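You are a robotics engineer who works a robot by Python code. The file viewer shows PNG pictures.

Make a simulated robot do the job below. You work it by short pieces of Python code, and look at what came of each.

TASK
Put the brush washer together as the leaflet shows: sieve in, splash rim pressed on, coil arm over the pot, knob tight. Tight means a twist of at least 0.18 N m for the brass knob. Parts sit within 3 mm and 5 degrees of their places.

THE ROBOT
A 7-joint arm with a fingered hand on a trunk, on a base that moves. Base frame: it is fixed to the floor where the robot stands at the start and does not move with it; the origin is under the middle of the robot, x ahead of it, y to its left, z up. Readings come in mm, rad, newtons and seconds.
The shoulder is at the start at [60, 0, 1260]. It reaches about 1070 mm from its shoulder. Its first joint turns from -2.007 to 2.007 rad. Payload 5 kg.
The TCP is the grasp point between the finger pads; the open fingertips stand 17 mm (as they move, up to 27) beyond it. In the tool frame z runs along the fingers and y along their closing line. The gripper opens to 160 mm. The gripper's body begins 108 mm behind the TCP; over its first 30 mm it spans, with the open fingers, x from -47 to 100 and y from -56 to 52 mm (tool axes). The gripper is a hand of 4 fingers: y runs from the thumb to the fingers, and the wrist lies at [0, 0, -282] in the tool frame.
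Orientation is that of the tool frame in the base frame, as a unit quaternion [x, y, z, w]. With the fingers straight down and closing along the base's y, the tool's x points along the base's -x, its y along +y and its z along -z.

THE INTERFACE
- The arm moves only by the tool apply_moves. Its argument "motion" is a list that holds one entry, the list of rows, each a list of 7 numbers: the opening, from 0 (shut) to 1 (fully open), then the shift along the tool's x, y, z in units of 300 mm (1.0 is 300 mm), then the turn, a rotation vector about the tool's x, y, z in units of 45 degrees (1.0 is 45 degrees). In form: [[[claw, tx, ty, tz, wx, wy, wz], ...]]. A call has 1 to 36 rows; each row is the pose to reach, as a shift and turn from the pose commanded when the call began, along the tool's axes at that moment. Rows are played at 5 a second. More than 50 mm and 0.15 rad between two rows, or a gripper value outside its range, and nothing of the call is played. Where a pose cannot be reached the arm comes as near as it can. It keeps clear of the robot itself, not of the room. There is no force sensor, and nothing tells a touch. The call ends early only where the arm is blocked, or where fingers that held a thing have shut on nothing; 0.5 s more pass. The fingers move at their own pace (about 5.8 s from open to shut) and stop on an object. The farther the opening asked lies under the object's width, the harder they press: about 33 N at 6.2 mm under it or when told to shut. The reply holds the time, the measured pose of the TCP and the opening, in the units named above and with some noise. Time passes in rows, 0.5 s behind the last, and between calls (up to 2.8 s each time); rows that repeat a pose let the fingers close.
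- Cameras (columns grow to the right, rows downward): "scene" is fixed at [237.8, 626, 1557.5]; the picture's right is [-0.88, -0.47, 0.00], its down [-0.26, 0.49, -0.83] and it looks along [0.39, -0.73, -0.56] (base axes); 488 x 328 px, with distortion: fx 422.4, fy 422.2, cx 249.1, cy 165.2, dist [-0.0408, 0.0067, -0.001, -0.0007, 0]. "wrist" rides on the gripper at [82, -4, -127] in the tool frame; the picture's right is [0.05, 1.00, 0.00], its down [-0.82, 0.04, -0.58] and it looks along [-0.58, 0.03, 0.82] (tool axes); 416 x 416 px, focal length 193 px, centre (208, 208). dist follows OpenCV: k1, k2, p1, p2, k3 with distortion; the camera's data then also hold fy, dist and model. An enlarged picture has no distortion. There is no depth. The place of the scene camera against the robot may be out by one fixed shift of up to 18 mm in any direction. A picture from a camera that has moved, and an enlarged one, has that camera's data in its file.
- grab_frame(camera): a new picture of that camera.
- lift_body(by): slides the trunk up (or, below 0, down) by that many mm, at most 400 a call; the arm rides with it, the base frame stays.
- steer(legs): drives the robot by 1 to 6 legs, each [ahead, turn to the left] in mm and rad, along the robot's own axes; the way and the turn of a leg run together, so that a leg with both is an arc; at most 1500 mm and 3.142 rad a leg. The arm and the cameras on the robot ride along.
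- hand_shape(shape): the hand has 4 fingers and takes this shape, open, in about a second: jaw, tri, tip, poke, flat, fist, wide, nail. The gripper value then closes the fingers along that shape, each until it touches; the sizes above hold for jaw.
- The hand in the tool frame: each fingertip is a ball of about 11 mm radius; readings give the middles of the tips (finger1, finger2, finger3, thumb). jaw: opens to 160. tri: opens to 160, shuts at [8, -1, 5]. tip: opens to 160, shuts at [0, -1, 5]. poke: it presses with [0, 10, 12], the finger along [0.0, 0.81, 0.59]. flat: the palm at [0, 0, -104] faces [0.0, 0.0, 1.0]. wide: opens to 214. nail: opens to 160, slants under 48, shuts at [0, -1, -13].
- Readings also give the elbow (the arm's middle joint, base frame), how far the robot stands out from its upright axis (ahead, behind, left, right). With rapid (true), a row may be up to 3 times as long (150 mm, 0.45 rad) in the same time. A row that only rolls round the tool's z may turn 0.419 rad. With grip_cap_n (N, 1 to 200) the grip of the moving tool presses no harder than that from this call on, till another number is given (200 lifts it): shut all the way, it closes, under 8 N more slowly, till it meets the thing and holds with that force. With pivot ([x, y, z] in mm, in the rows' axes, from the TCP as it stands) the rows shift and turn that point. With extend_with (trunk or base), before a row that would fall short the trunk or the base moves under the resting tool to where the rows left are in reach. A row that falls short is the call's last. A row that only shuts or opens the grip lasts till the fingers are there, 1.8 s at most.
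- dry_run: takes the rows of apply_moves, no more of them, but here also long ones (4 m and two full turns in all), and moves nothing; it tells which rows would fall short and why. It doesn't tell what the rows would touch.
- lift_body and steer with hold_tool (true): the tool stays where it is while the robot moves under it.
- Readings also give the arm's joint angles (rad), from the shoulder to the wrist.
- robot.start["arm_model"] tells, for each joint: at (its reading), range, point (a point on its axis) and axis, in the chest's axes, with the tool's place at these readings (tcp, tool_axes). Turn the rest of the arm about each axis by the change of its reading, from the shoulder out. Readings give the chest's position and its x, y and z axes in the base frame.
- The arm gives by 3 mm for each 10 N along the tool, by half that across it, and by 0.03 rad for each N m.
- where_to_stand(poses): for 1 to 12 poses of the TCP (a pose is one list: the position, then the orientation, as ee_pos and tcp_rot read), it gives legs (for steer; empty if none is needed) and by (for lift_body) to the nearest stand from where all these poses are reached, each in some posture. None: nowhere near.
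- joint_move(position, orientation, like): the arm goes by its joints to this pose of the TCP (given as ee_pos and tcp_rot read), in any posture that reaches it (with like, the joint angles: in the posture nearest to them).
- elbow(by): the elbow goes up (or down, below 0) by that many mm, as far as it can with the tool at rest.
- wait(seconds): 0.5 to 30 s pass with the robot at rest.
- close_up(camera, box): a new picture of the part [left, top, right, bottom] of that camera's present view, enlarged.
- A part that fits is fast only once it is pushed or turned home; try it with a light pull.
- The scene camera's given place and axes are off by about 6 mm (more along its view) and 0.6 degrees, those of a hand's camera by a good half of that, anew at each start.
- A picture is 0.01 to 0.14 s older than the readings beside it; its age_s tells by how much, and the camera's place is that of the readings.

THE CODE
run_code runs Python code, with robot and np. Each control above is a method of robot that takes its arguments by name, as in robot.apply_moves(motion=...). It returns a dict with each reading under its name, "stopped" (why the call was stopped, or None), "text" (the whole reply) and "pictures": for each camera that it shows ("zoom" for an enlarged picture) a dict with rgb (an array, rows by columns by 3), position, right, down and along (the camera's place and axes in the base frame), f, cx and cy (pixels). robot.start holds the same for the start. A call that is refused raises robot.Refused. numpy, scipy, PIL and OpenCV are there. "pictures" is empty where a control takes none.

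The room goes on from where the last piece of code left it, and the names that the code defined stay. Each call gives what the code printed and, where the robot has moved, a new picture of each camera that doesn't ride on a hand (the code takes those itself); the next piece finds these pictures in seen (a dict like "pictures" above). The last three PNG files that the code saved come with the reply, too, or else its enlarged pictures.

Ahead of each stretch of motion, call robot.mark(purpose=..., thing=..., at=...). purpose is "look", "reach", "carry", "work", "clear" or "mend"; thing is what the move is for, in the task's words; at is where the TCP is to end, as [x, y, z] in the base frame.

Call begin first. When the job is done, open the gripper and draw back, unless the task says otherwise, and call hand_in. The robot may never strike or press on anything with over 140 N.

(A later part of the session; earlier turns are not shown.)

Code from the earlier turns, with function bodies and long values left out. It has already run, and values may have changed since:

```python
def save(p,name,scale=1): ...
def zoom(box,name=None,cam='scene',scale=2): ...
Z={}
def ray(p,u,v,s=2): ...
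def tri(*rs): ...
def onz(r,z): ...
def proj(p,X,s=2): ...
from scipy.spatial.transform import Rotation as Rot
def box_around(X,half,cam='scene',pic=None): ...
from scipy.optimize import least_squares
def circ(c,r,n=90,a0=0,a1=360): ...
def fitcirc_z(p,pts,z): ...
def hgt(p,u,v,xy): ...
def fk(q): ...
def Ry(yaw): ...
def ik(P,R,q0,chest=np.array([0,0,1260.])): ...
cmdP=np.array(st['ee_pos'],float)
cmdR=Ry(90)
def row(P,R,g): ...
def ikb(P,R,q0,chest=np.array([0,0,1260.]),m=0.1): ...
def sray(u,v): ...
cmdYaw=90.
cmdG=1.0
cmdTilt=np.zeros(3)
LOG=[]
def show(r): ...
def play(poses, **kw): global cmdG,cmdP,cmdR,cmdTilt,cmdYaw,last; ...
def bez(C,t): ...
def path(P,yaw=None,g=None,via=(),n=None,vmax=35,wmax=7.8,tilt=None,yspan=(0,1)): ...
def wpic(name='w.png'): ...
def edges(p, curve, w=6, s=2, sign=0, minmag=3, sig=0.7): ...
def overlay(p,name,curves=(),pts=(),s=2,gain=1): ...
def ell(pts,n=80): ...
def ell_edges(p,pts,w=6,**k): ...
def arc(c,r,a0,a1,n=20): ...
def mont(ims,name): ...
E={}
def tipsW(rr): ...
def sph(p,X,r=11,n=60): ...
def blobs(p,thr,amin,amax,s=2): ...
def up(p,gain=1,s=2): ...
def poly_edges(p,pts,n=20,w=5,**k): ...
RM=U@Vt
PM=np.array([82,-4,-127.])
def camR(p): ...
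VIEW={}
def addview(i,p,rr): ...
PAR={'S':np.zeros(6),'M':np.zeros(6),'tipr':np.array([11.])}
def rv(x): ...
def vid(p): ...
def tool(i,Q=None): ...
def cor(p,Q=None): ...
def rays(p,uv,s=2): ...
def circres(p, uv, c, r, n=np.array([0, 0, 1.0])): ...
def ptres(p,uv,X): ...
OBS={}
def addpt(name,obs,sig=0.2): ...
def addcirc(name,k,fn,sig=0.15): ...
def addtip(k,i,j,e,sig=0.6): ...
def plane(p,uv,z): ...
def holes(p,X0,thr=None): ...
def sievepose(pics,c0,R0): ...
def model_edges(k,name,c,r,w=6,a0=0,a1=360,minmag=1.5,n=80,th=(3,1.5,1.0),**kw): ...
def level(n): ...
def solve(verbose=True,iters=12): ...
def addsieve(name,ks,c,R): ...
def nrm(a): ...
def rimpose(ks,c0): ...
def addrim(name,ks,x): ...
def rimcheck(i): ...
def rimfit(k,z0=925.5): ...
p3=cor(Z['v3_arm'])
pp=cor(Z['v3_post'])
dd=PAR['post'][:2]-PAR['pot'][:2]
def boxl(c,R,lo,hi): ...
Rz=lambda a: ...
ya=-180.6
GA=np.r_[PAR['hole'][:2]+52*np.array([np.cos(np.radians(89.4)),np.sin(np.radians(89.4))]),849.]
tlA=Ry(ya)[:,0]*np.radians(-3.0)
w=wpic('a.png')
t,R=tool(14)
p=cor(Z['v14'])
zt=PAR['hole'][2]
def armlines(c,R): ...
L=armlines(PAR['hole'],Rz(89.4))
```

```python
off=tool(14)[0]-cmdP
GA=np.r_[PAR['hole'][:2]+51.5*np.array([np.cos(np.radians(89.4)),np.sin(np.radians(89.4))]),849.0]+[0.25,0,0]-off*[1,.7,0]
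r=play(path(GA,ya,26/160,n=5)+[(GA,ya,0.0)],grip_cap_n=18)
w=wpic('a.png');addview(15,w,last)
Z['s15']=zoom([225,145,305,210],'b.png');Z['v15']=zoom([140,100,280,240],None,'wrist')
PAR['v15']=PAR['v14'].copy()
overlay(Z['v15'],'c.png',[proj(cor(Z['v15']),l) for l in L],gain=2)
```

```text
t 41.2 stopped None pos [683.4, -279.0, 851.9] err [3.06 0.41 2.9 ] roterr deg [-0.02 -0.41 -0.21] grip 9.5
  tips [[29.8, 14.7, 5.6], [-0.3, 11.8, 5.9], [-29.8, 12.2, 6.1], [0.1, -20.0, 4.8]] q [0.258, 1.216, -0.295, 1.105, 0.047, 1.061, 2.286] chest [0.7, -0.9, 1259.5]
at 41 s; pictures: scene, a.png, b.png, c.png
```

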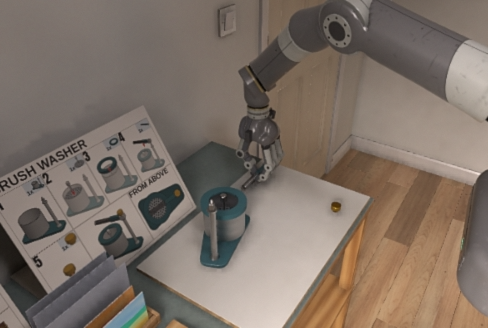

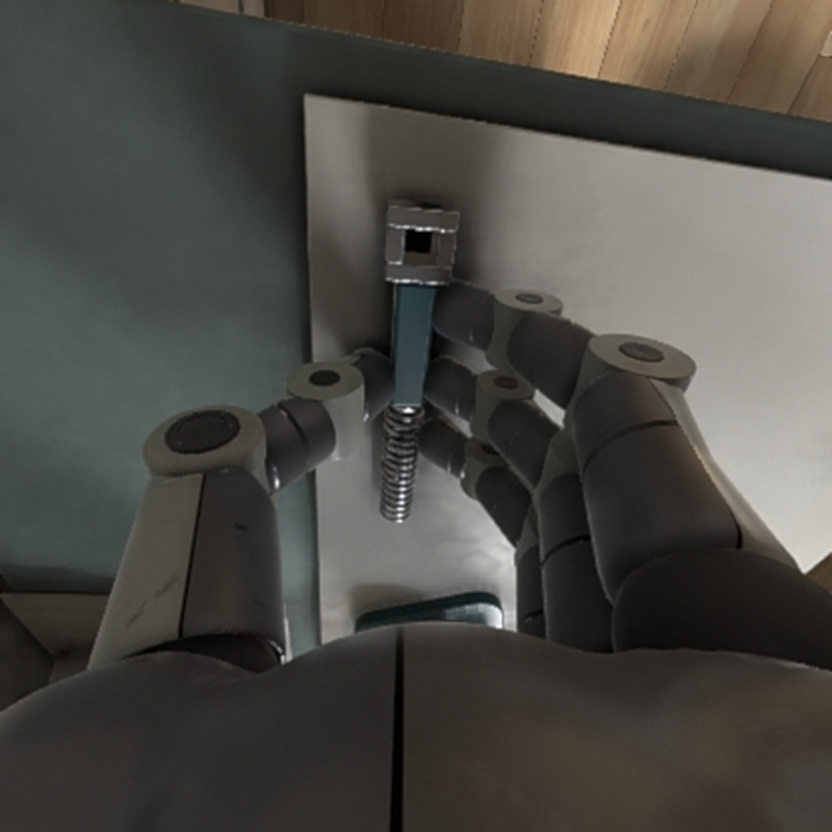

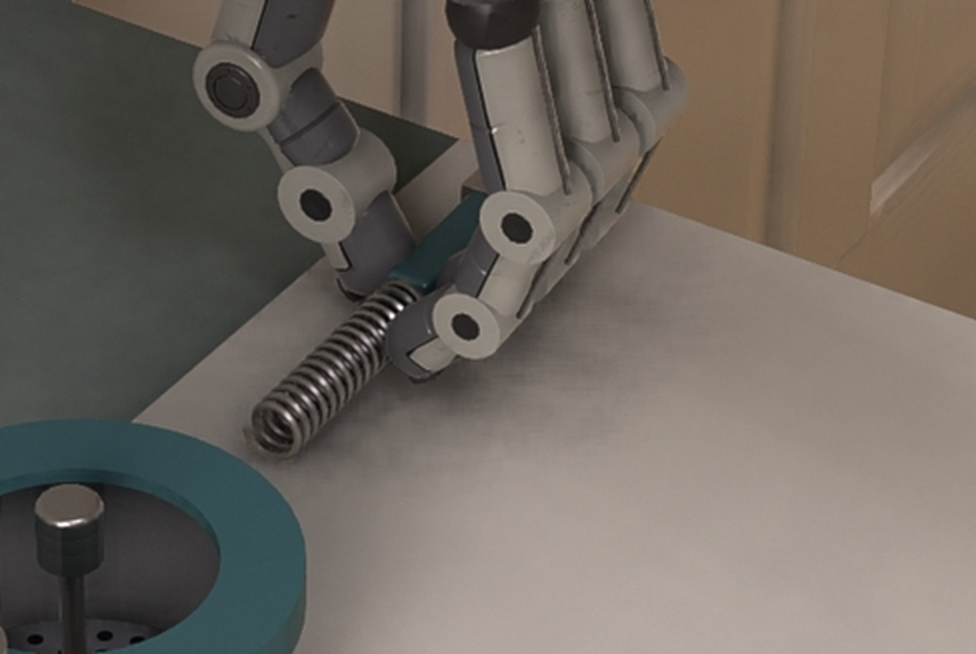

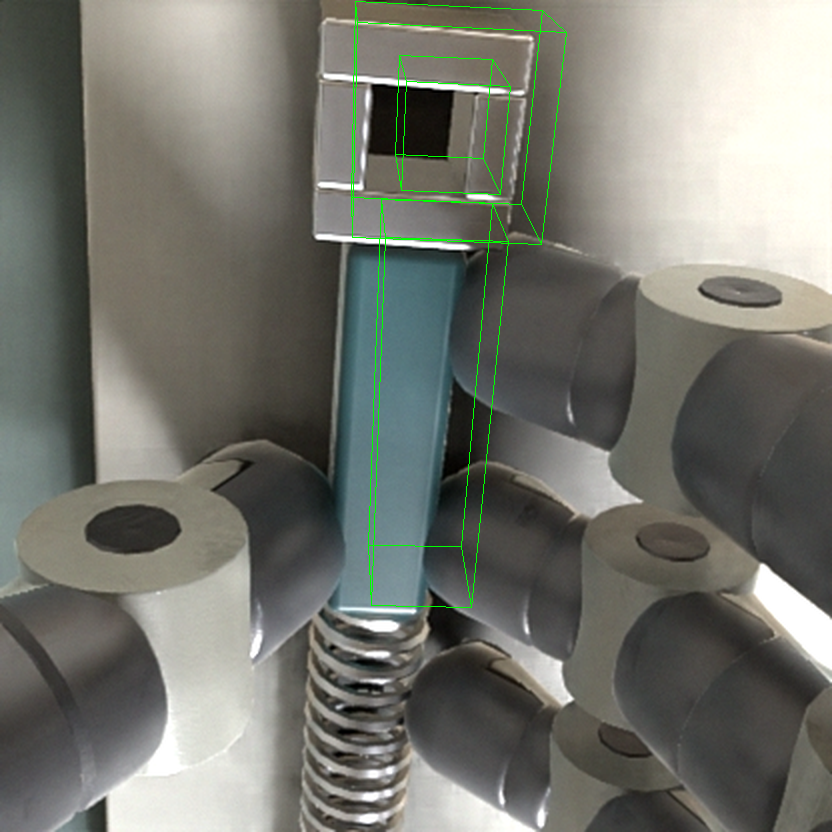

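```python
R15=last
def toolcam(p):
    q=dict(p);R=rv(PAR['M'][3:])@RM;q.update(position=PM+PAR['M'][:3],right=R[:,0],down=R[:,1],along=R[:,2]);return q
# arm model points taken from view 14 (arm frame: origin hole top, x to the coil, z up)
p=cor(Z['v14']);RA0=Rz(89.3)
AP=np.array([RA0.T@(onz(ray(p,*q),zt+h)-PAR['hole']) for q,h in [((297,52),0),((494,63),0),((477,274),0),((297,267),0),((326,648),-.5),((408,649),-.5),((426,191),-17.3),((341,216),0),((441,221),0)]])
print(AP)
def armpose(k,uv,x0=None):
    p=toolcam(Z[k]);ok=[i for i,u in enumerate(uv) if u is not None];uv=np.array([uv[i] for i in ok],float);R0=np.diag([-1,1,-1.])
    s=least_squares(lambda x:ptres(p,uv,x[:3]+AP[ok]@(rv(x[3:])@R0).T),[51,0,1,0,0,0]);print(s.x,np.sqrt((s.fun**2).mean()).round(2));return s.x[:3],rv(s.x[3:])@R0
aT,aR=armpose('v15',[(322,19),(533,36),(506,249),(315,238),(337,608),(416,610),(447,159),(363,189),(467,197)])
print(VIEW[15][0]-cmdP)
Z['s15z']=zoom([238,163,272,186],None);up(Z['s15z'],2).save('a.png')
overlay(Z['v15'],'c.png',[proj(toolcam(Z['v15']),l) for l in armlines(aT,aR)]+[sph(toolcam(Z['v15']),np.array(X)) for X in R15['fingertips']],gain=2)
```

```text
[[-10.91 -10.78   0.  ]
 [-10.82  10.6    0.  ]
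 [ 11.05  10.56   0.  ]
 [ 11.05 -10.67   0.  ]
 [ 61.43  -6.4   -0.5 ]
 [ 61.36   5.07  -0.5 ]
 [  5.35   5.41 -17.3 ]
 [  5.3   -5.66   0.  ]
 [  5.39   5.9    0.  ]]
[51.22 -0.99  2.38  4.09  0.52  1.46] 0.16
[ 3.67 -1.47  2.57]
at 41 s; pictures: a.png, c.png
```

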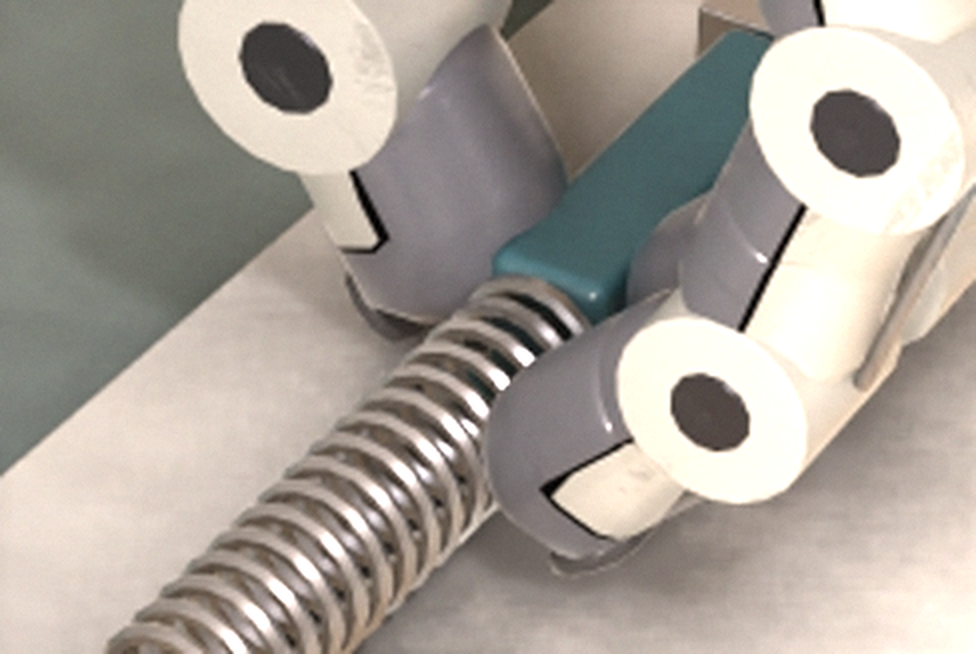

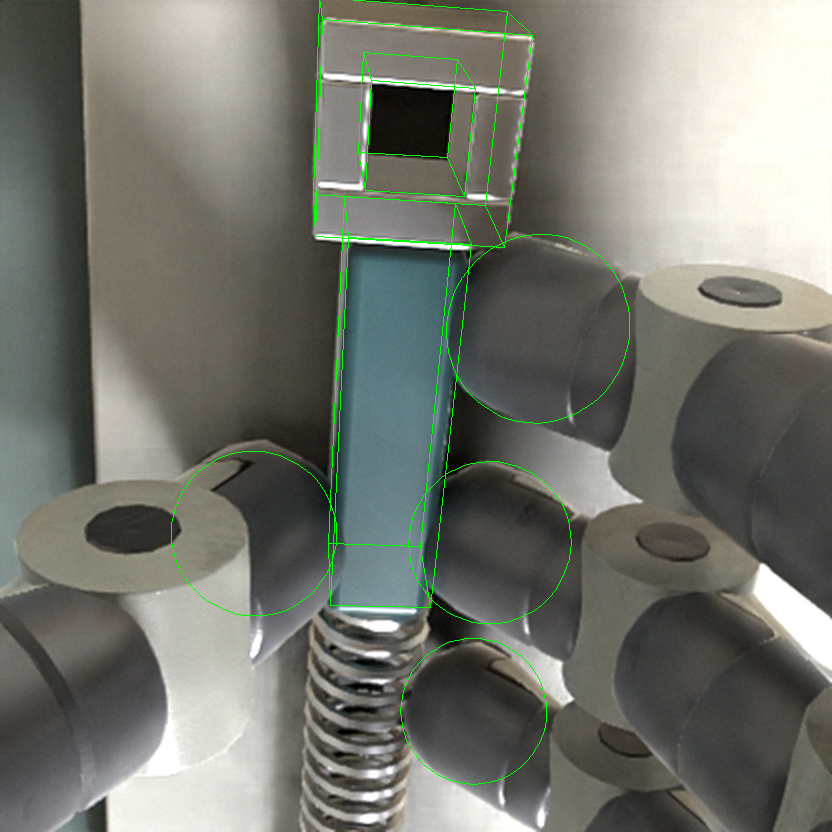

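```python
robot.mark(purpose='carry',thing='coil arm',at=[639,16,1001])
r=play(path(cmdP+[1,0,40],n=6))
w=wpic('a.png');addview(16,w,last);R16=last
Z['s16']=zoom([225,135,305,200],'b.png');Z['v16']=zoom([140,100,280,240],None,'wrist')
overlay(Z['v16'],'c.png',[proj(toolcam(Z['v16']),l) for l in armlines(aT,aR)],gain=2)
```

```text
t 42.7 stopped None pos [681.6, -278.8, 889.6] err [0.26 0.61 0.6 ] roterr deg [-0.02  0.08 -0.21] grip 9.4
  tips [[29.8, 14.7, 5.6], [-0.5, 12.8, 6.3], [-29.8, 12.2, 6.1], [0.4, -19.4, 4.4]] q [0.244, 1.152, -0.312, 1.133, 0.024, 1.117, 2.269] chest [0.8, -1.0, 1259.5]
at 43 s; pictures: scene, a.png, b.png, c.png
```

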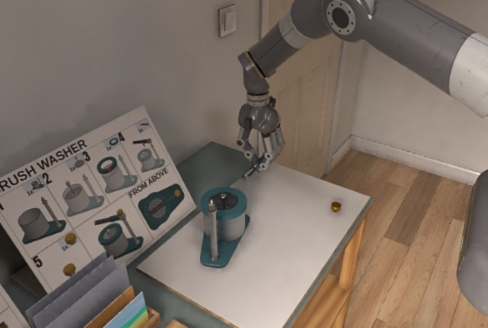

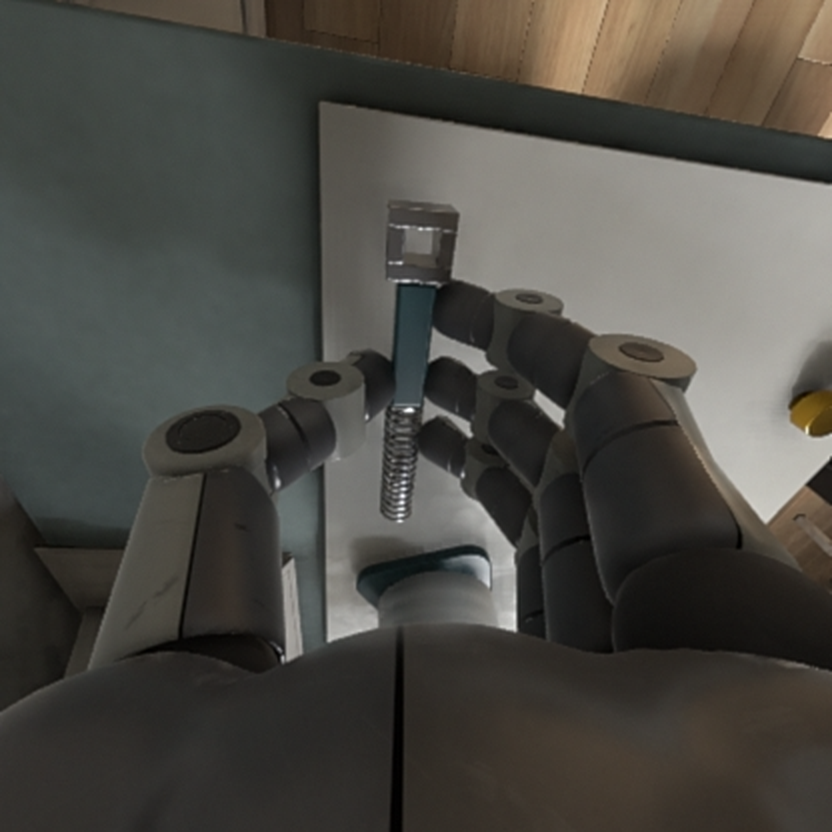

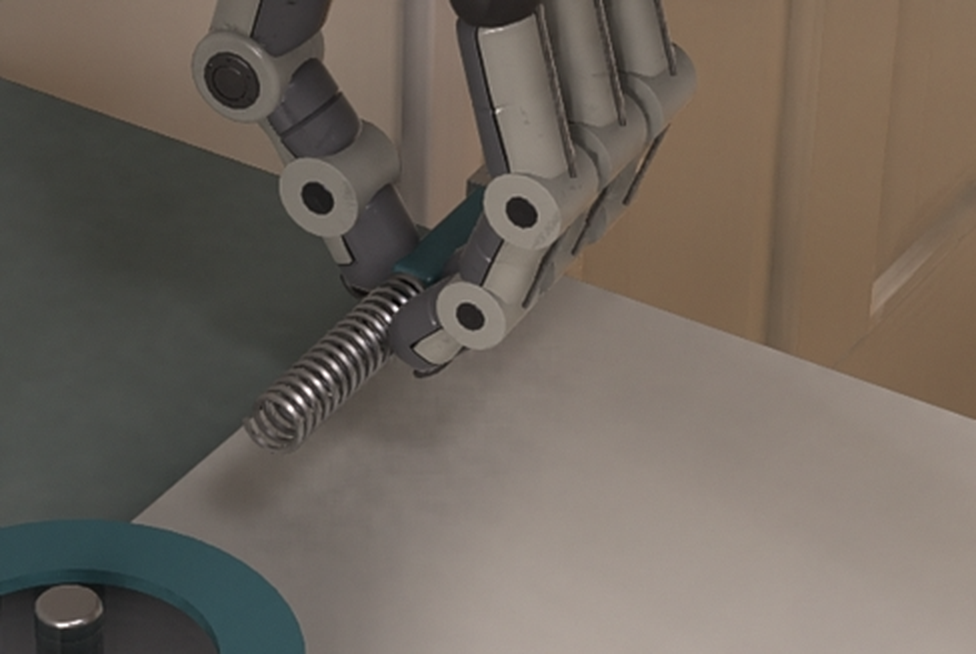

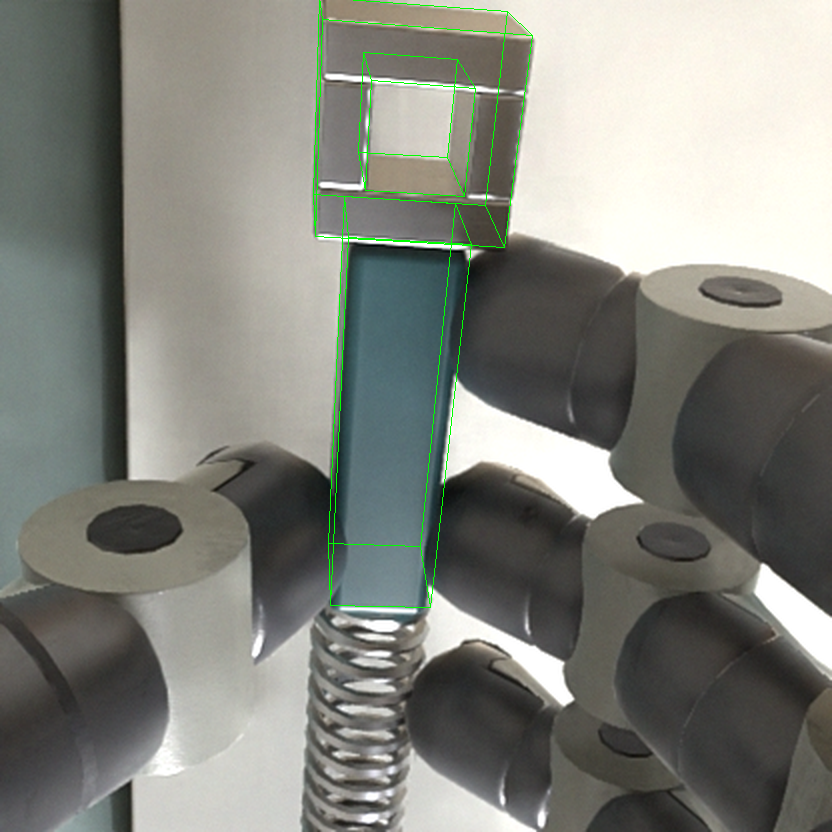

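```python
def split(R,near):
    n=-R[:,2];ax=np.cross([0,0,1.],n);s=np.linalg.norm(ax);tl=ax/s*np.arcsin(s) if s>1e-9 else ax
    y=(Rot.from_rotvec(tl).as_matrix().T@R)[:,1];a=np.degrees(np.arctan2(y[1],y[0]));return a+360*round((near-a)/360),tl
RAt=Rz(287.86);Rt=RAt@aR.T;yw,tl=split(Rt,18)
T=np.r_[PAR['post'][:2],PAR['post'][4]+17.3+9]-Rt@aT-[0.7,0,0.3];print(T,yw,np.degrees(tl))
ps=path(T,yw,0,via=[cmdP+[-10,0,130],[645,-120,1075],[T[0],T[1]-5,1075]],wmax=8.3,tilt=tl)
print(len(ps))
for p in ps[::2]:
    R=Rot.from_rotvec(p[3]).as_matrix()@Ry(p[1]);print(p[0],round(p[1]),p[0]+R@(aT+aR@[0,0,-17.3]),p[0]+R@(aT+aR@[137,0,-17.3]))
print(robot.dry_run(motion=[[row(p[0],Rot.from_rotvec(p[3]).as_matrix()@Ry(p[1]),0) for p in ps]])['text'])
```

```text
[ 639.08   16.53 1035.16] 19.316174586851226 [ 0.82 -4.04  0.  ]
33
[ 681.26 -279.41  889.96] -180 [ 682.37 -330.79  870.21] [ 686.09 -193.84  868.99]
[ 680.64 -279.14  897.63] -176 [ 685.29 -330.25  877.69] [ 679.67 -193.37  876.98]
[ 679.22 -277.31  912.84] -168 [ 690.87 -327.16  892.59] [ 666.67 -192.32  892.76]
[ 676.71 -271.23  934.95] -157 [ 698.4  -317.47  914.38] [ 647.27 -190.37  915.48]
[ 672.92 -257.61  961.62] -141 [ 706.27 -296.21  940.91] [ 623.25 -187.25  942.5 ]
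[ 668.61 -237.73  985.93] -125 [ 711.58 -265.34  965.39] [ 601.51 -183.78  966.65]
[ 664.23 -213.79 1006.28] -109 [ 713.4  -228.23  986.16] [ 584.98 -180.51  986.38]
[ 659.96 -187.14 1022.96] -93 [ 711.43 -187.26 1003.41] [ 574.81 -177.14 1002.14]
[ 655.89 -158.65 1036.35] -77 [ 705.58 -144.43 1017.4 ] [ 571.57 -172.72 1014.52]
[ 652.06 -128.9  1046.74] -60 [ 696.08 -101.45 1028.29] [ 575.26 -165.91 1024.01]
[ 648.53  -98.26 1054.24] -44 [ 683.41  -59.74 1036.08] [ 585.35 -155.27 1030.94]
[ 645.32  -67.   1058.7 ] -28 [ 668.37  -20.43 1040.52] [ 600.81 -139.49 1035.3 ]
[ 642.49  -35.46 1059.46] -12 [ 651.99   15.49 1040.9 ] [ 620.18 -117.69 1036.54]
[ 640.49   -8.92 1055.63] 2 [ 637.9    42.63 1036.47] [ 638.55  -94.33 1033.62]
[ 639.42    8.51 1047.8 ] 11 [ 628.3    58.69 1028.08] [ 652.2   -76.2  1026.69]
[ 639.1    15.6  1038.89] 17 [ 623.02   64.26 1018.78] [ 660.57  -67.49 1018.41]
[ 639.08   16.53 1035.16] 19 [ 621.38   64.57 1014.91] [ 663.4   -65.83 1014.91]
would fall short: row 27, 28, 29, 30, 31, 32, 33 (row 27: joint 6, 7 at its end (1 is at the shoulder); short by 3.0 mm and 1.117 rad; another posture of the arm reaches the last pose; with extend_with the robot looks for a place from which the rows are in reach)
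fingertips at the last pose, as now bent (base frame): [[643.0, 50.0, 1030.0], [652.0, 21.0, 1030.0], [661.0, -7.0, 1030.0], [622.0, 11.0, 1030.0]]
at 43 s; pictures: scene
```

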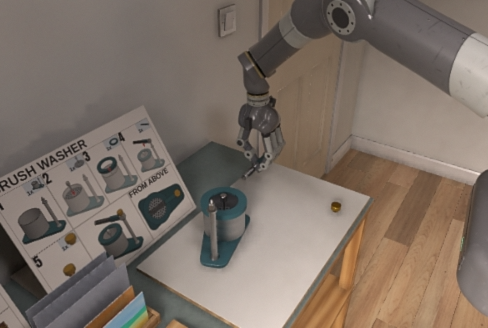

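```python
def RR(p): return Rot.from_rotvec(p[3] if len(p)>3 else cmdTilt).as_matrix()@Ry(p[1])
def mkrows(poses):
    rows=[row(p[0],RR(p),p[2]) for p in poses];prev=np.zeros(3)
    for r_ in rows:
        v=np.array(r_[4:]);n=np.linalg.norm(v)
        if n>1e-6:
            alt=v-8*v/n
            if np.linalg.norm(alt-prev)<np.linalg.norm(v-prev): v=alt
        r_[4:]=list(map(float,v));prev=v
    return rows
def play(poses,**kw):
    global cmdP,cmdR,cmdYaw,cmdG,last,cmdTilt
    r=robot.apply_moves(motion=[mkrows(poses)],**kw)
    p=poses[-1];cmdP=np.array(p[0],float);cmdR=RR(p);cmdYaw=p[1];cmdG=p[2]
    if len(p)>3: cmdTilt=np.array(p[3],float)
    last=r;LOG.append(r);show(r)
    if r['stopped']: print(r['text'])
    return r
print(np.array(mkrows(ps))[24:])
print(robot.dry_run(motion=[mkrows(ps)])['text'])
```

```text
[[ 0.   -0.81  0.17 -0.56  0.04  0.19 -3.74]
 [ 0.   -0.86  0.17 -0.56  0.03  0.21 -3.9 ]
 [ 0.   -0.9   0.17 -0.55  0.02  0.23 -4.04]
 [ 0.   -0.93  0.18 -0.54  0.01  0.24 -4.16]
 [ 0.   -0.96  0.18 -0.52  0.    0.25 -4.26]
 [ 0.   -0.97  0.18 -0.51 -0.    0.27 -4.34]
 [ 0.   -0.98  0.18 -0.49 -0.01  0.27 -4.39]
 [ 0.   -0.98  0.18 -0.48 -0.01  0.28 -4.42]
 [ 0.   -0.98  0.18 -0.48 -0.01  0.28 -4.43]]
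every row is in reach
fingertips at the last pose, as now bent (base frame): [[643.0, 50.0, 1030.0], [652.0, 21.0, 1030.0], [661.0, -7.0, 1030.0], [622.0, 11.0, 1030.0]]
at 43 s; pictures: scene
```

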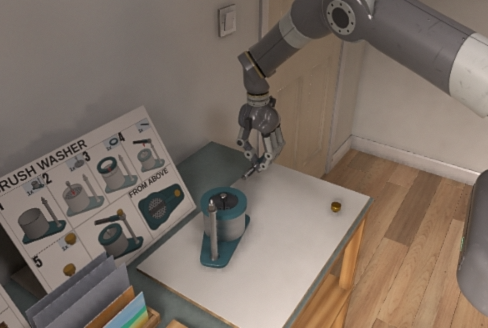

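```python
r=play(ps)
w=wpic('a.png');addview(17,w,last);R17=last
Z['s17']=zoom([192,176,246,213],'b.png');Z['v17']=zoom([140,100,280,240],None,'wrist');Z['v17b']=zoom([175,80,245,150],'c.png','wrist')
```

```text
t 49.8 stopped None pos [639.7, 18.0, 1036.3] err [0.62 1.47 1.14] roterr deg [-0.05 -0.02  0.31] grip 9.9
  tips [[29.8, 14.7, 5.6], [-0.2, 12.9, 6.0], [-29.8, 12.2, 6.1], [0.4, -19.4, 4.4]] q [0.339, 0.641, 0.473, 1.744, -0.621, 0.904, -0.267] chest [0.6, -0.9, 1259.0]
at 50 s; pictures: scene, a.png, b.png, c.png
```

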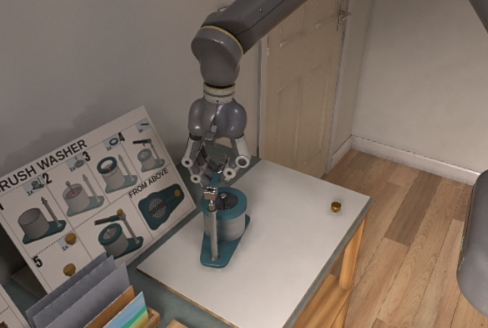

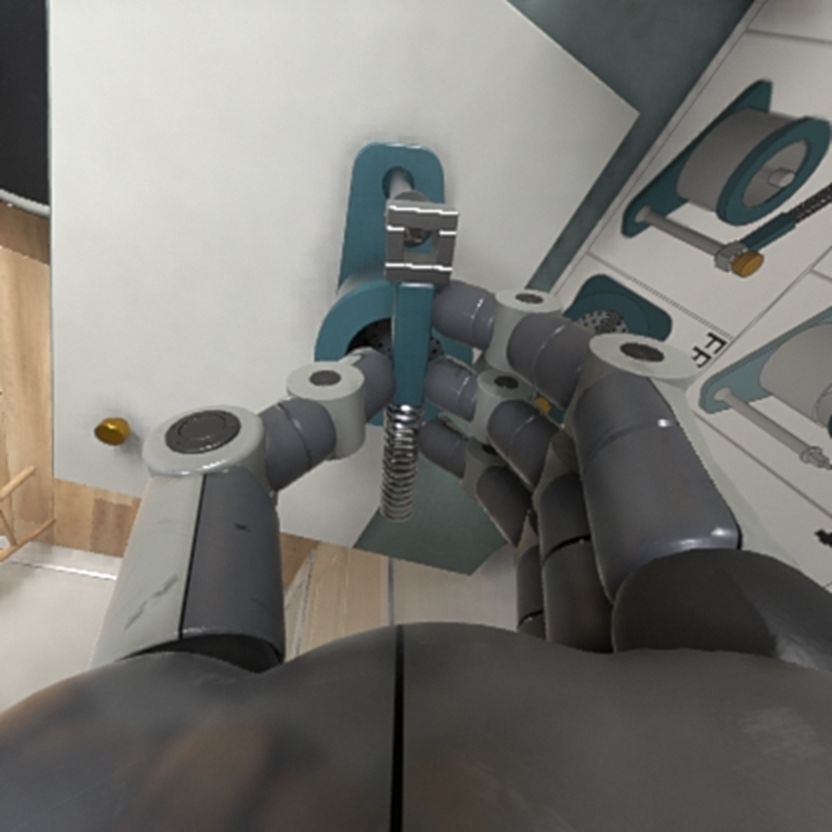

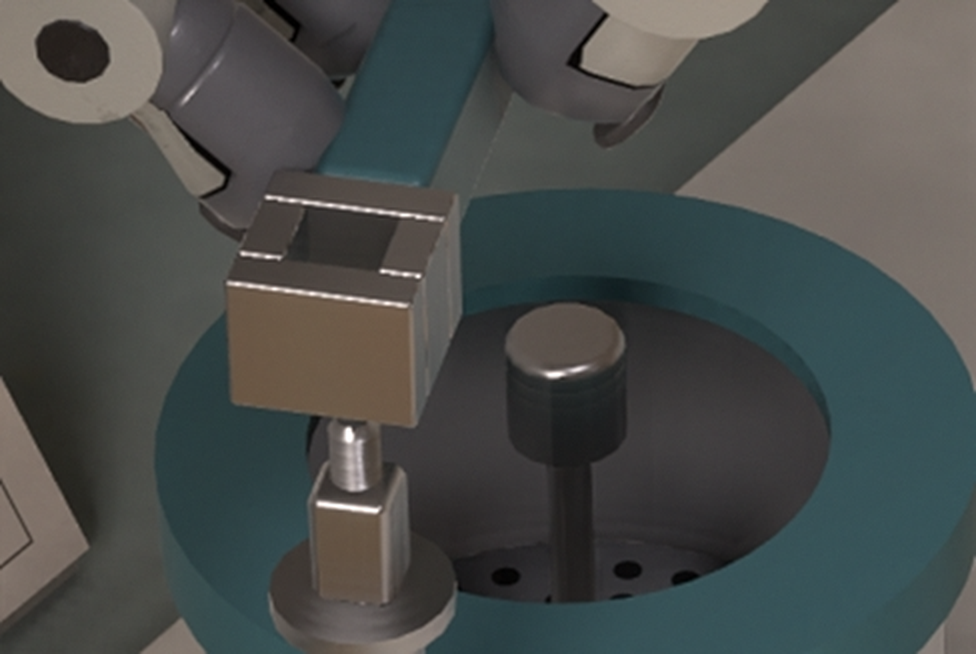

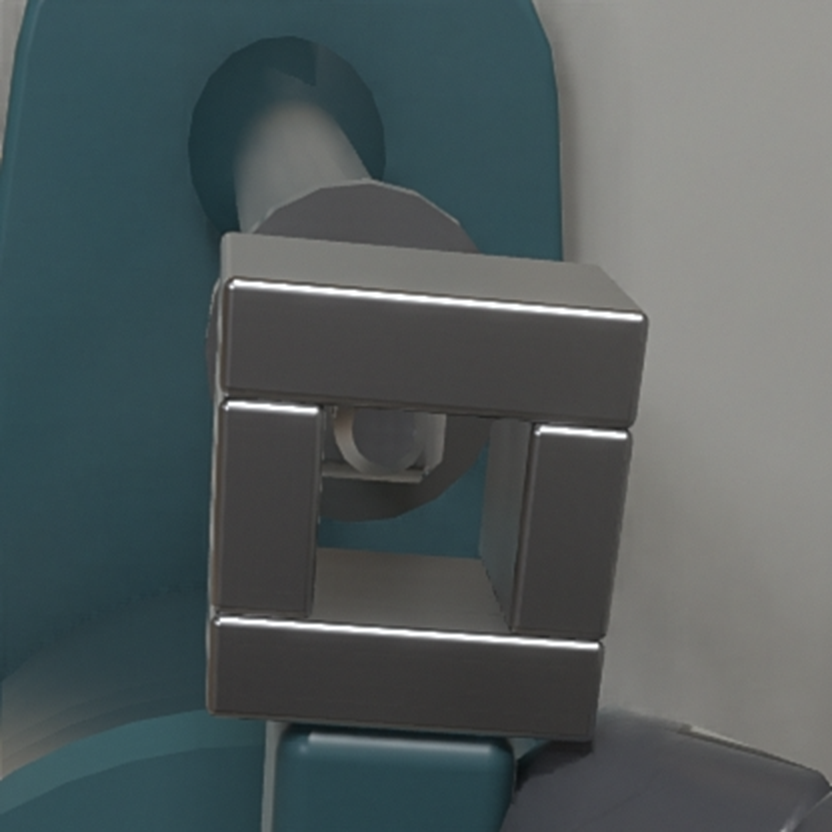

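```python
E['v17b','col']=np.r_[poly_edges(Z['v17b'],[(260,223),(290,200),(330,185),(370,180),(410,190),(450,213),(474,243)],24),poly_edges(Z['v17b'],[(330,517),(360,521),(400,515),(440,492),(475,455)],16,minmag=1.5)]
addcirc('col','v17b',lambda Q:(Q['post'][:3],Q['post'][3]))
E['v17b','foot']=poly_edges(Z['v17b'],[(210,213),(191,170),(191,120),(210,77),(245,47),(290,36),(335,52),(368,85),(384,130),(382,165)],30,minmag=1)
E['v3_post','foot']=poly_edges(Z['v3_post'],[(190,505),(163,550),(150,610),(160,680),(195,732),(255,761),(310,755),(355,712)],30,minmag=1)
PAR['foot']=np.array([839,11.])
for k in ('v17b','v3_post'): addcirc('foot',k,lambda Q:(np.r_[Q['post'][:2],Q['foot'][0]],Q['foot'][1]),0.25)
Z['v17k']=zoom([31,190,81,240],'a.png','wrist')
model_edges('v17','rimo',np.r_[PAR['pot'][:2],925.35],55,8,125,190)
addcirc('rimo','v17',lambda Q:(Q['pot'][:3]+[0,0,4.35],Q['rim'][3]),0.3)
solve(['v17','post','foot','pot'])
def boxedges(k,c,R,boxes,w=5,rho=0.5,minmag=1.5):
    p=cor(Z[k]);o=R.T@(p['position']-c);out=[]
    for lo,hi,rho,axes in boxes:
        lo=np.array(lo,float);hi=np.array(hi,float)
        for a in axes:
            b,d=[i for i in range(3) if i!=a]
            for sb in (0,1):
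                for sd in (0,1):
                    fb=(o[b]>hi[b]) if sb else (o[b]<lo[b]);fd=(o[d]>hi[d]) if sd else (o[d]<lo[d])
                    if fb==fd: continue
                    A=np.zeros(3);A[b]=hi[b]-rho if sb else lo[b]+rho;A[d]=hi[d]-rho if sd else lo[d]+rho;A[a]=lo[a];u=np.eye(3)[a]
                    m=np.cross(u,A-o);m/=np.linalg.norm(m);outw=np.zeros(3);outw[b]=2*sb-1;outw[d]=2*sd-1
                    A=A+rho*m*np.sign(m@outw)
                    P=A+np.outer(np.linspace(.1,.9,14)*(hi[a]-lo[a]),u)
                    e=edges(Z[k],proj(p,c+P@R.T),w,minmag=minmag)
                    if len(e)>3: out.append((A,u,e))
    return out
def lineres(p,segs,c,R):
    o=[]
    for A,u,e in segs:
        m=np.cross(R@u,rays(p,e));m/=np.linalg.norm(m,axis=1)[:,None];o.append(m@(c+R@A-p['position']))
    return np.concatenate(o)
BLK=[([-11,-11,-17.2],[11,11,0],0.5,(0,1,2))];BAR=[([11,-7,-17.2],[61,7,-0.2],1.5,(0,))]
def armfit(views,c,R,ws=(8,4,2.5)):
    for w_ in ws:
        S={k:boxedges(k,c,R,b,w_*s) for k,(b,s) in views.items()};Cc={k:cor(Z[k]) for k in S}
        f=lambda x:np.concatenate([lineres(Cc[k],S[k],c+x[:3],rv(x[3:])@R) for k in S])
        s=least_squares(f,np.zeros(6),loss='soft_l1',f_scale=.2);s=least_squares(f,s.x,loss='cauchy',f_scale=.1)
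        c=c+s.x[:3];R=rv(s.x[3:])@R
    b=c+R@[0,0,-17.2];print('top',c,'bottom-post (arm axes)',RAt.T@(b-PAR['post'][:3]),'rot (arm axes)',np.degrees(Rot.from_matrix(RAt.T@R).as_rotvec()),'med',np.median(np.abs(s.fun)).round(3))
    return c,R,S
t,R=tool(17);c0=t+R@aT;R0_=R@aR
print(RAt.T@(c0+R0_@[0,0,-17.2]-PAR['post'][:3]),np.degrees(Rot.from_matrix(RAt.T@R0_).as_rotvec()))
c,RA,S=armfit({'v17b':(BLK,2),'v17':(BAR,1),'s17':(BLK+BAR,1)},c0,R0_)
for k,n in (('v17b','b.png'),('s17','c.png')): overlay(Z[k],n,[proj(cor(Z[k]),l) for l in armlines(c,RA)]+[proj(cor(Z[k]),circ(PAR['post'][[0,1,4]],2))],[e for _,_,e in S[k]],gain=1.5)
```

```text
v17 rimo 49 [653.24 -31.42  54.93]
iters 2 last step 0.009 chi2 333.3
pot [652.96 -30.87 921.08  46.95] +- [0.24 0.29 0.6  0.07]
post [ 622.21   64.66  981.32   11.   1006.34] +- [0.3  0.3  0.6  0.04 0.64]
v17 [-0.5   0.25 -0.6  -0.06  0.04  0.14] +- [0.25 0.24 0.37 0.07 0.06 0.08]
foot [840.98  12.  ] +- [2.32 0.08]
{'hole/v1_rim': 0.25, 'bc2/p3': 0.81, 'bc2/w1': 0.93, '_c2/h1': 0.41, '_c2/v1_c1': 0.35, 'tip0/v1_tips': 0.39, 'tip1/v1_tips': 0.35, 'tip2/v1_tips': 0.29, 'tip3/v1_tips': 0.77, 'tip0/h1': 0.29, 'tip1/h1': 0.37, 'tip3/h1': 0.42, 'poti/v1_pot': 0.6}
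[-0.51  0.1  35.13] [0.13 0.01 0.2 ]
top [ 622.21   64.88 1032.84] bottom-post (arm axes) [-0.29 -0.02 34.32] rot (arm axes) [-0.28  0.27 -0.25] med 0.058
at 50 s; pictures: a.png, b.png, c.png
```

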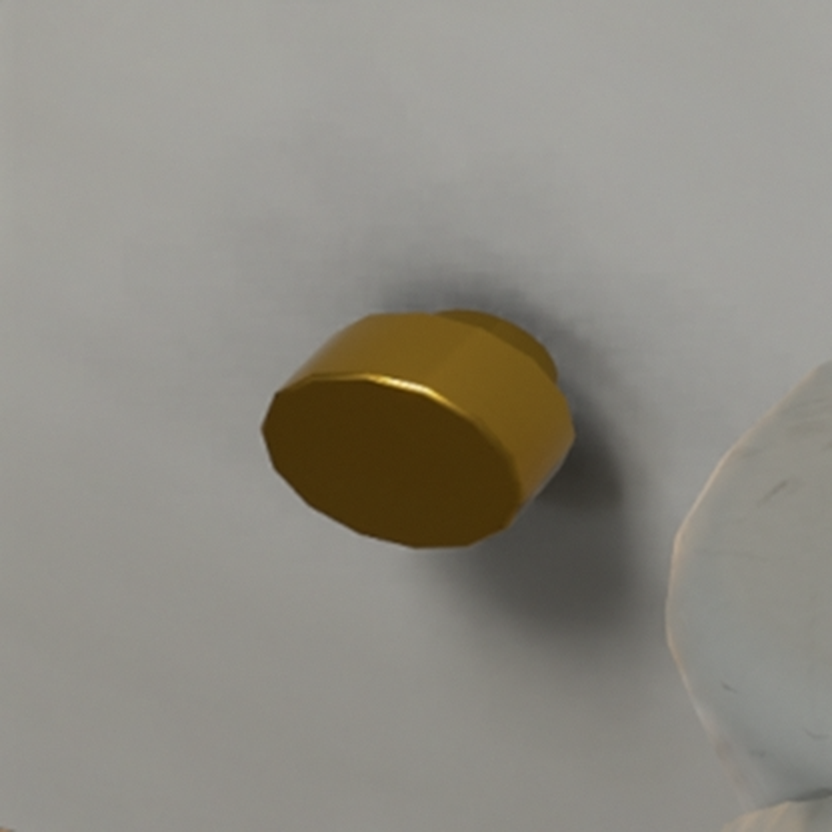

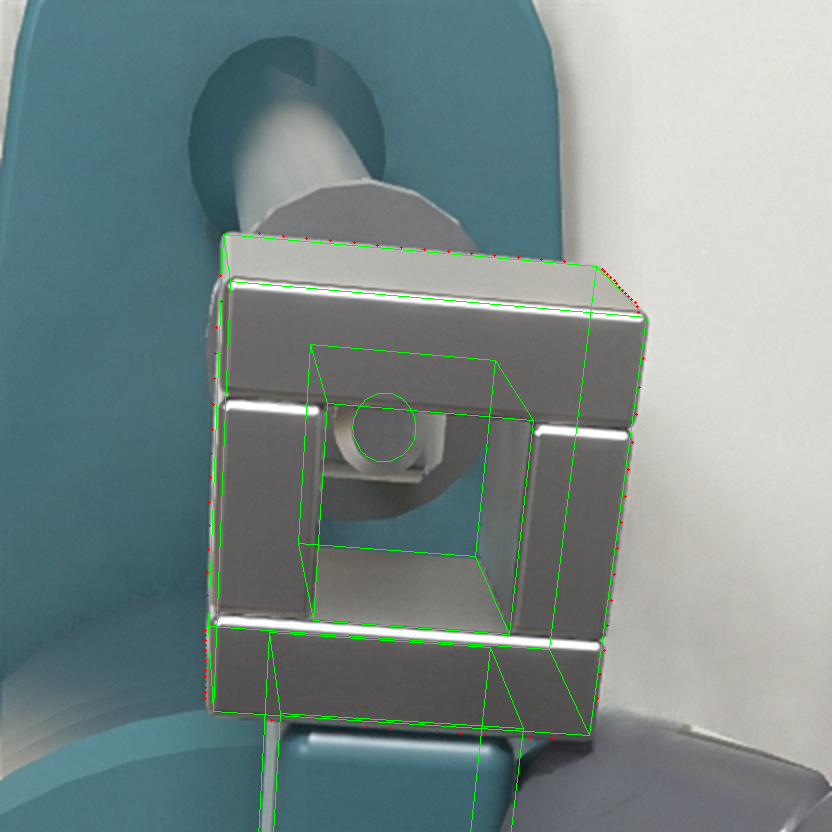

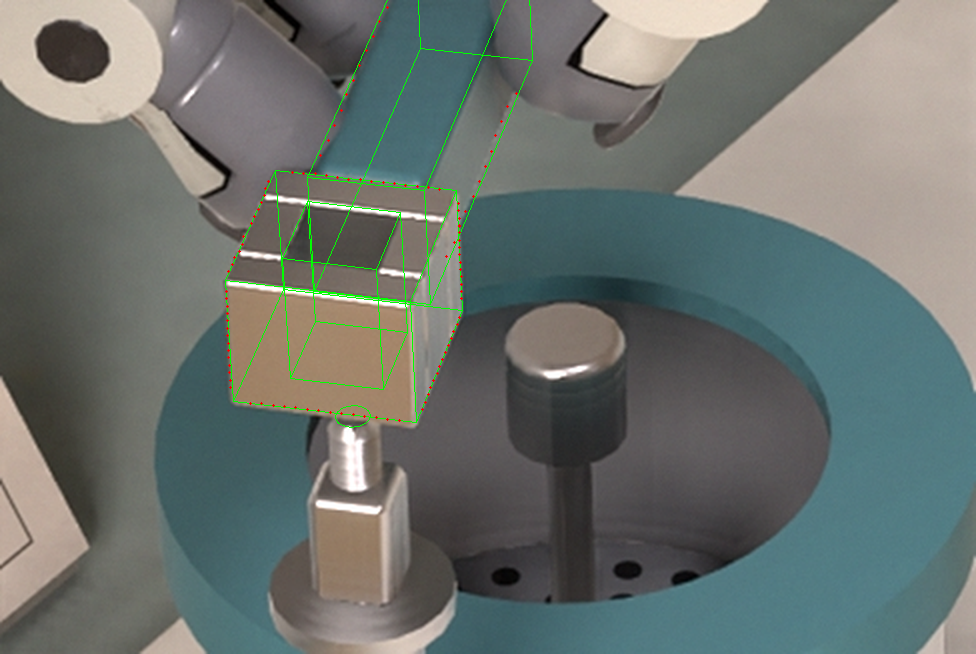

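```python
BLK=[([-11,-11,-17.5],[11,11,0],0.5,(0,1,2))]
aT=R.T@(c-t);aR=R.T@RA
def armcheck(i):
    global c,RA
    w=wpic(None);addview(i,w,last);s='s%d'%i;v='v%d'%i
    Z[s]=zoom([192,182,246,219]);Z[v]=zoom([140,100,280,240],None,'wrist');Z[v+'b']=zoom([170,65,250,145],None,'wrist')
    PAR['v%d'%i]=PAR['v17'].copy()
    save(Z[s],'b.png',2);up(Z[v+'b'],1.5).save('c.png')
r=play(path(cmdP+RAt@[0.3,0,-17.0],n=5))
armcheck(18)
```

```text
t 51.1 stopped None pos [639.5, 17.1, 1017.4] err [ 0.33  0.86 -0.76] roterr deg [-0.05 -0.02  0.15] grip 9.9
  tips [[29.8, 14.7, 5.6], [-0.2, 12.9, 6.0], [-29.8, 12.2, 6.1], [0.4, -19.4, 4.4]] q [0.328, 0.668, 0.459, 1.749, -0.625, 0.866, -0.244] chest [0.8, -1.0, 1259.0]
at 51 s; pictures: scene, b.png, c.png
```

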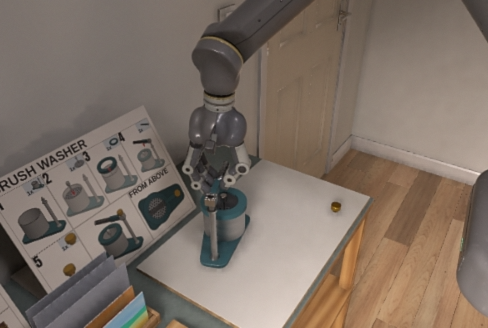

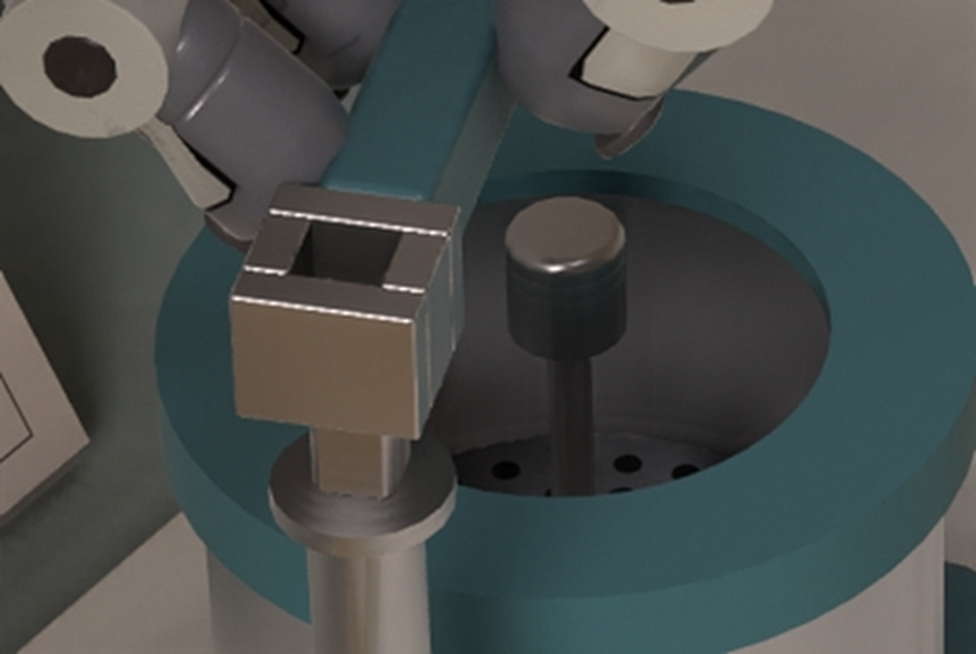

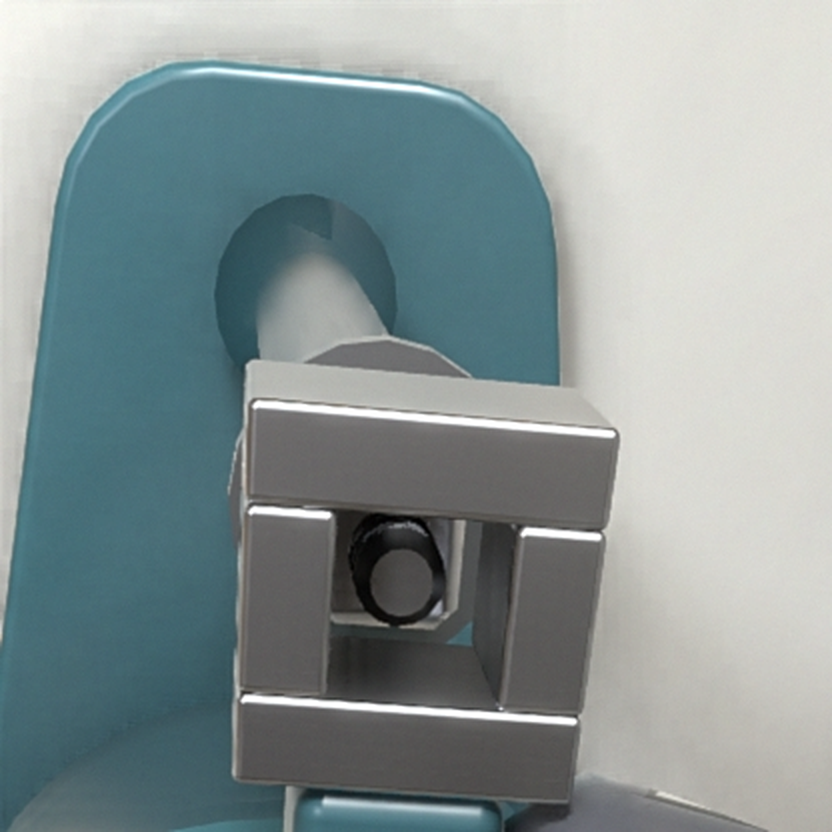

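```python
E['v18b','col']=poly_edges(Z['v18b'],[(312,358),(345,343),(387,337),(430,346),(465,371)],20)
addcirc('col','v18b',lambda Q:(Q['post'][:3],Q['post'][3]))
OBS['stud','v18']=(lambda Q,C:ptres(C('v18b'),np.array([401,583.]),Q['post'][[0,1,4]]),0.1)
E['v18b','foot']=poly_edges(Z['v18b'],[(235,355),(218,320),(217,270),(235,228),(268,203),(310,194),(352,208),(382,238),(397,285),(393,320)],30,minmag=1)
addcirc('foot','v18b',lambda Q:(np.r_[Q['post'][:2],Q['foot'][0]],Q['foot'][1]),0.25)
model_edges('v18','rimo',np.r_[PAR['pot'][:2],925.35],55,8,125,190)
addcirc('rimo','v18',lambda Q:(Q['pot'][:3]+[0,0,4.35],Q['rim'][3]),0.3)
solve(['v18','post'])
t,R=tool(18);print(t-cmdP)
c,RA,S=armfit({'v18b':(BLK,2),'v18':(BAR,1),'s18':(BLK+BAR,1)},t+R@aT,R@aR)
sq=boxl(PAR['post'][:3],RAt,[-4.8,-4.8,15],[4.8,4.8,15])
for k,n in (('v18b','b.png'),('s18','c.png')): overlay(Z[k],n,[proj(cor(Z[k]),l) for l in armlines(c,RA)+sq]+[proj(cor(Z[k]),circ(PAR['post'][[0,1,4]],2))],gain=1.5)
```

```text
v18 rimo 66 [652.77 -29.66  54.97]
iters 2 last step 0.01 chi2 346.5
post [ 622.12   64.73  981.27   11.02 1006.32] +- [0.28 0.29 0.6  0.04 0.63]
v18 [-0.2  -0.57 -0.09 -0.01  0.04 -0.03] +- [0.22 0.21 0.36 0.06 0.06 0.07]
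{'bc2/p3': 0.81, 'bc2/w1': 0.94, '_c2/h1': 0.41, '_c2/v1_c1': 0.35, 'tip0/v1_tips': 0.38, 'tip1/v1_tips': 0.33, 'tip2/v1_tips': 0.29, 'tip3/v1_tips': 0.75, 'tip0/h1': 0.28, 'tip1/h1': 0.37, 'tip3/h1': 0.41, 'poti/v1_pot': 0.6}
[ 1.28  0.83 -0.38]
top [ 622.49   64.86 1015.03] bottom-post (arm axes) [ 0.08  0.54 16.56] rot (arm axes) [ 0.48 -0.31 -0.45] med 0.073
at 51 s; pictures: b.png, c.png
```

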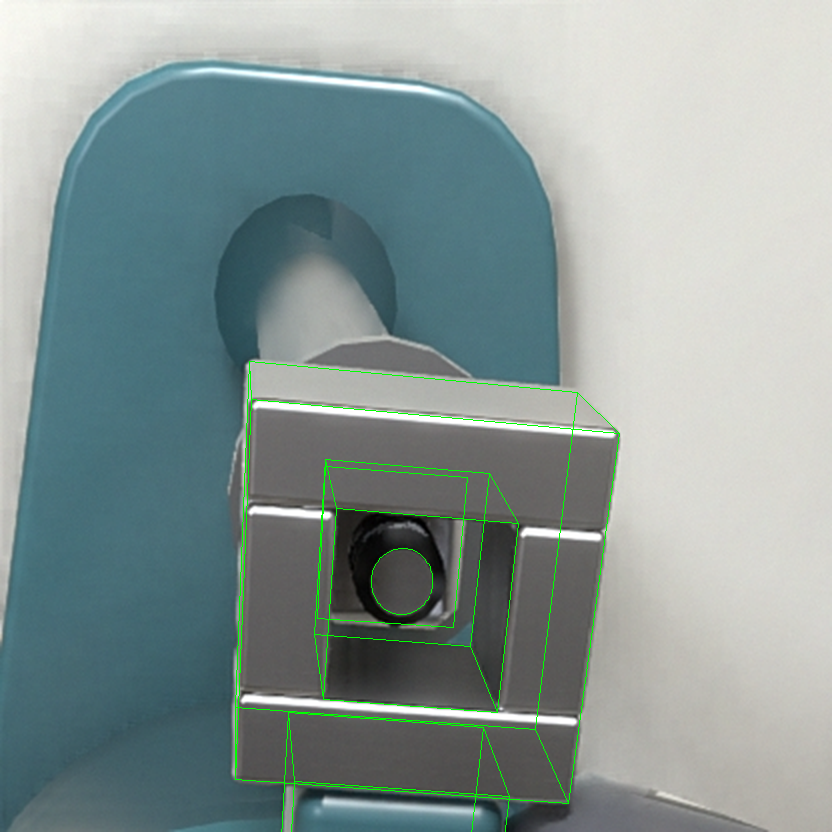

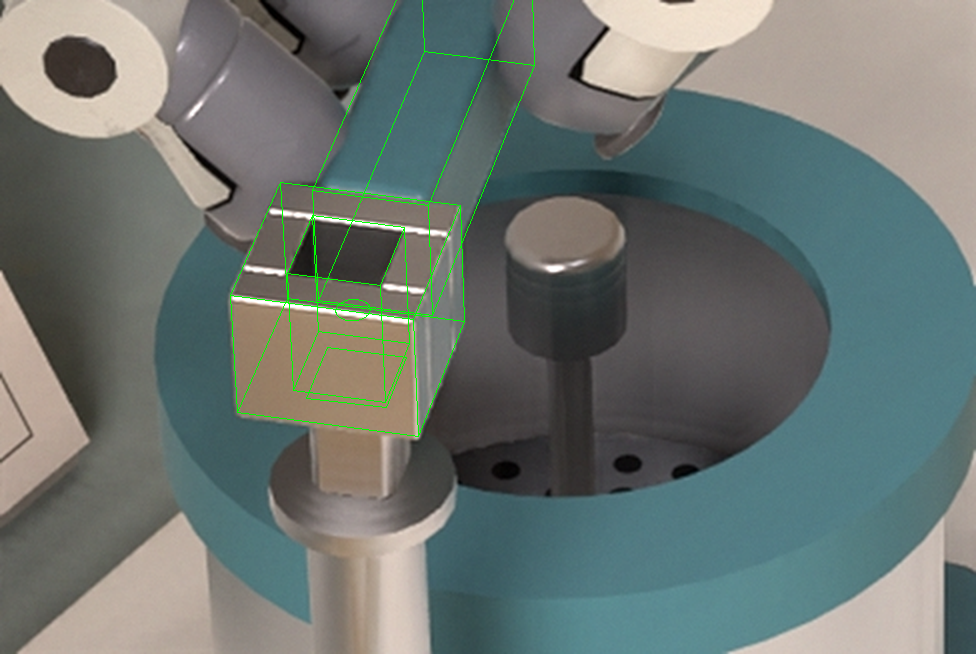

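```python
d=RAt@[-0.05,-0.45,0]
r=play(path(cmdP+d+[0,0,-17.6],via=[cmdP+d,cmdP+d-[0,0,2]],n=8))
armcheck(19)
for k,n in (('s19','b.png'),): overlay(Z[k],n,[proj(cor(Z[k]),l) for l in armlines(PAR['post'][:3]+[0,0,17.4],RAt)],gain=1.5)
```

```text
t 52.9 stopped None pos [639.7, 17.3, 1001.0] err [0.98 1.15 0.44] roterr deg [0.11 0.01 0.16] grip 10.0
  tips [[29.8, 14.7, 5.6], [-0.2, 12.9, 6.0], [-30.4, 13.3, 6.7], [0.4, -19.4, 4.4]] q [0.318, 0.695, 0.445, 1.752, -0.63, 0.833, -0.223] chest [0.7, -1.0, 1259.1]
at 53 s; pictures: scene, c.png, b.png
```

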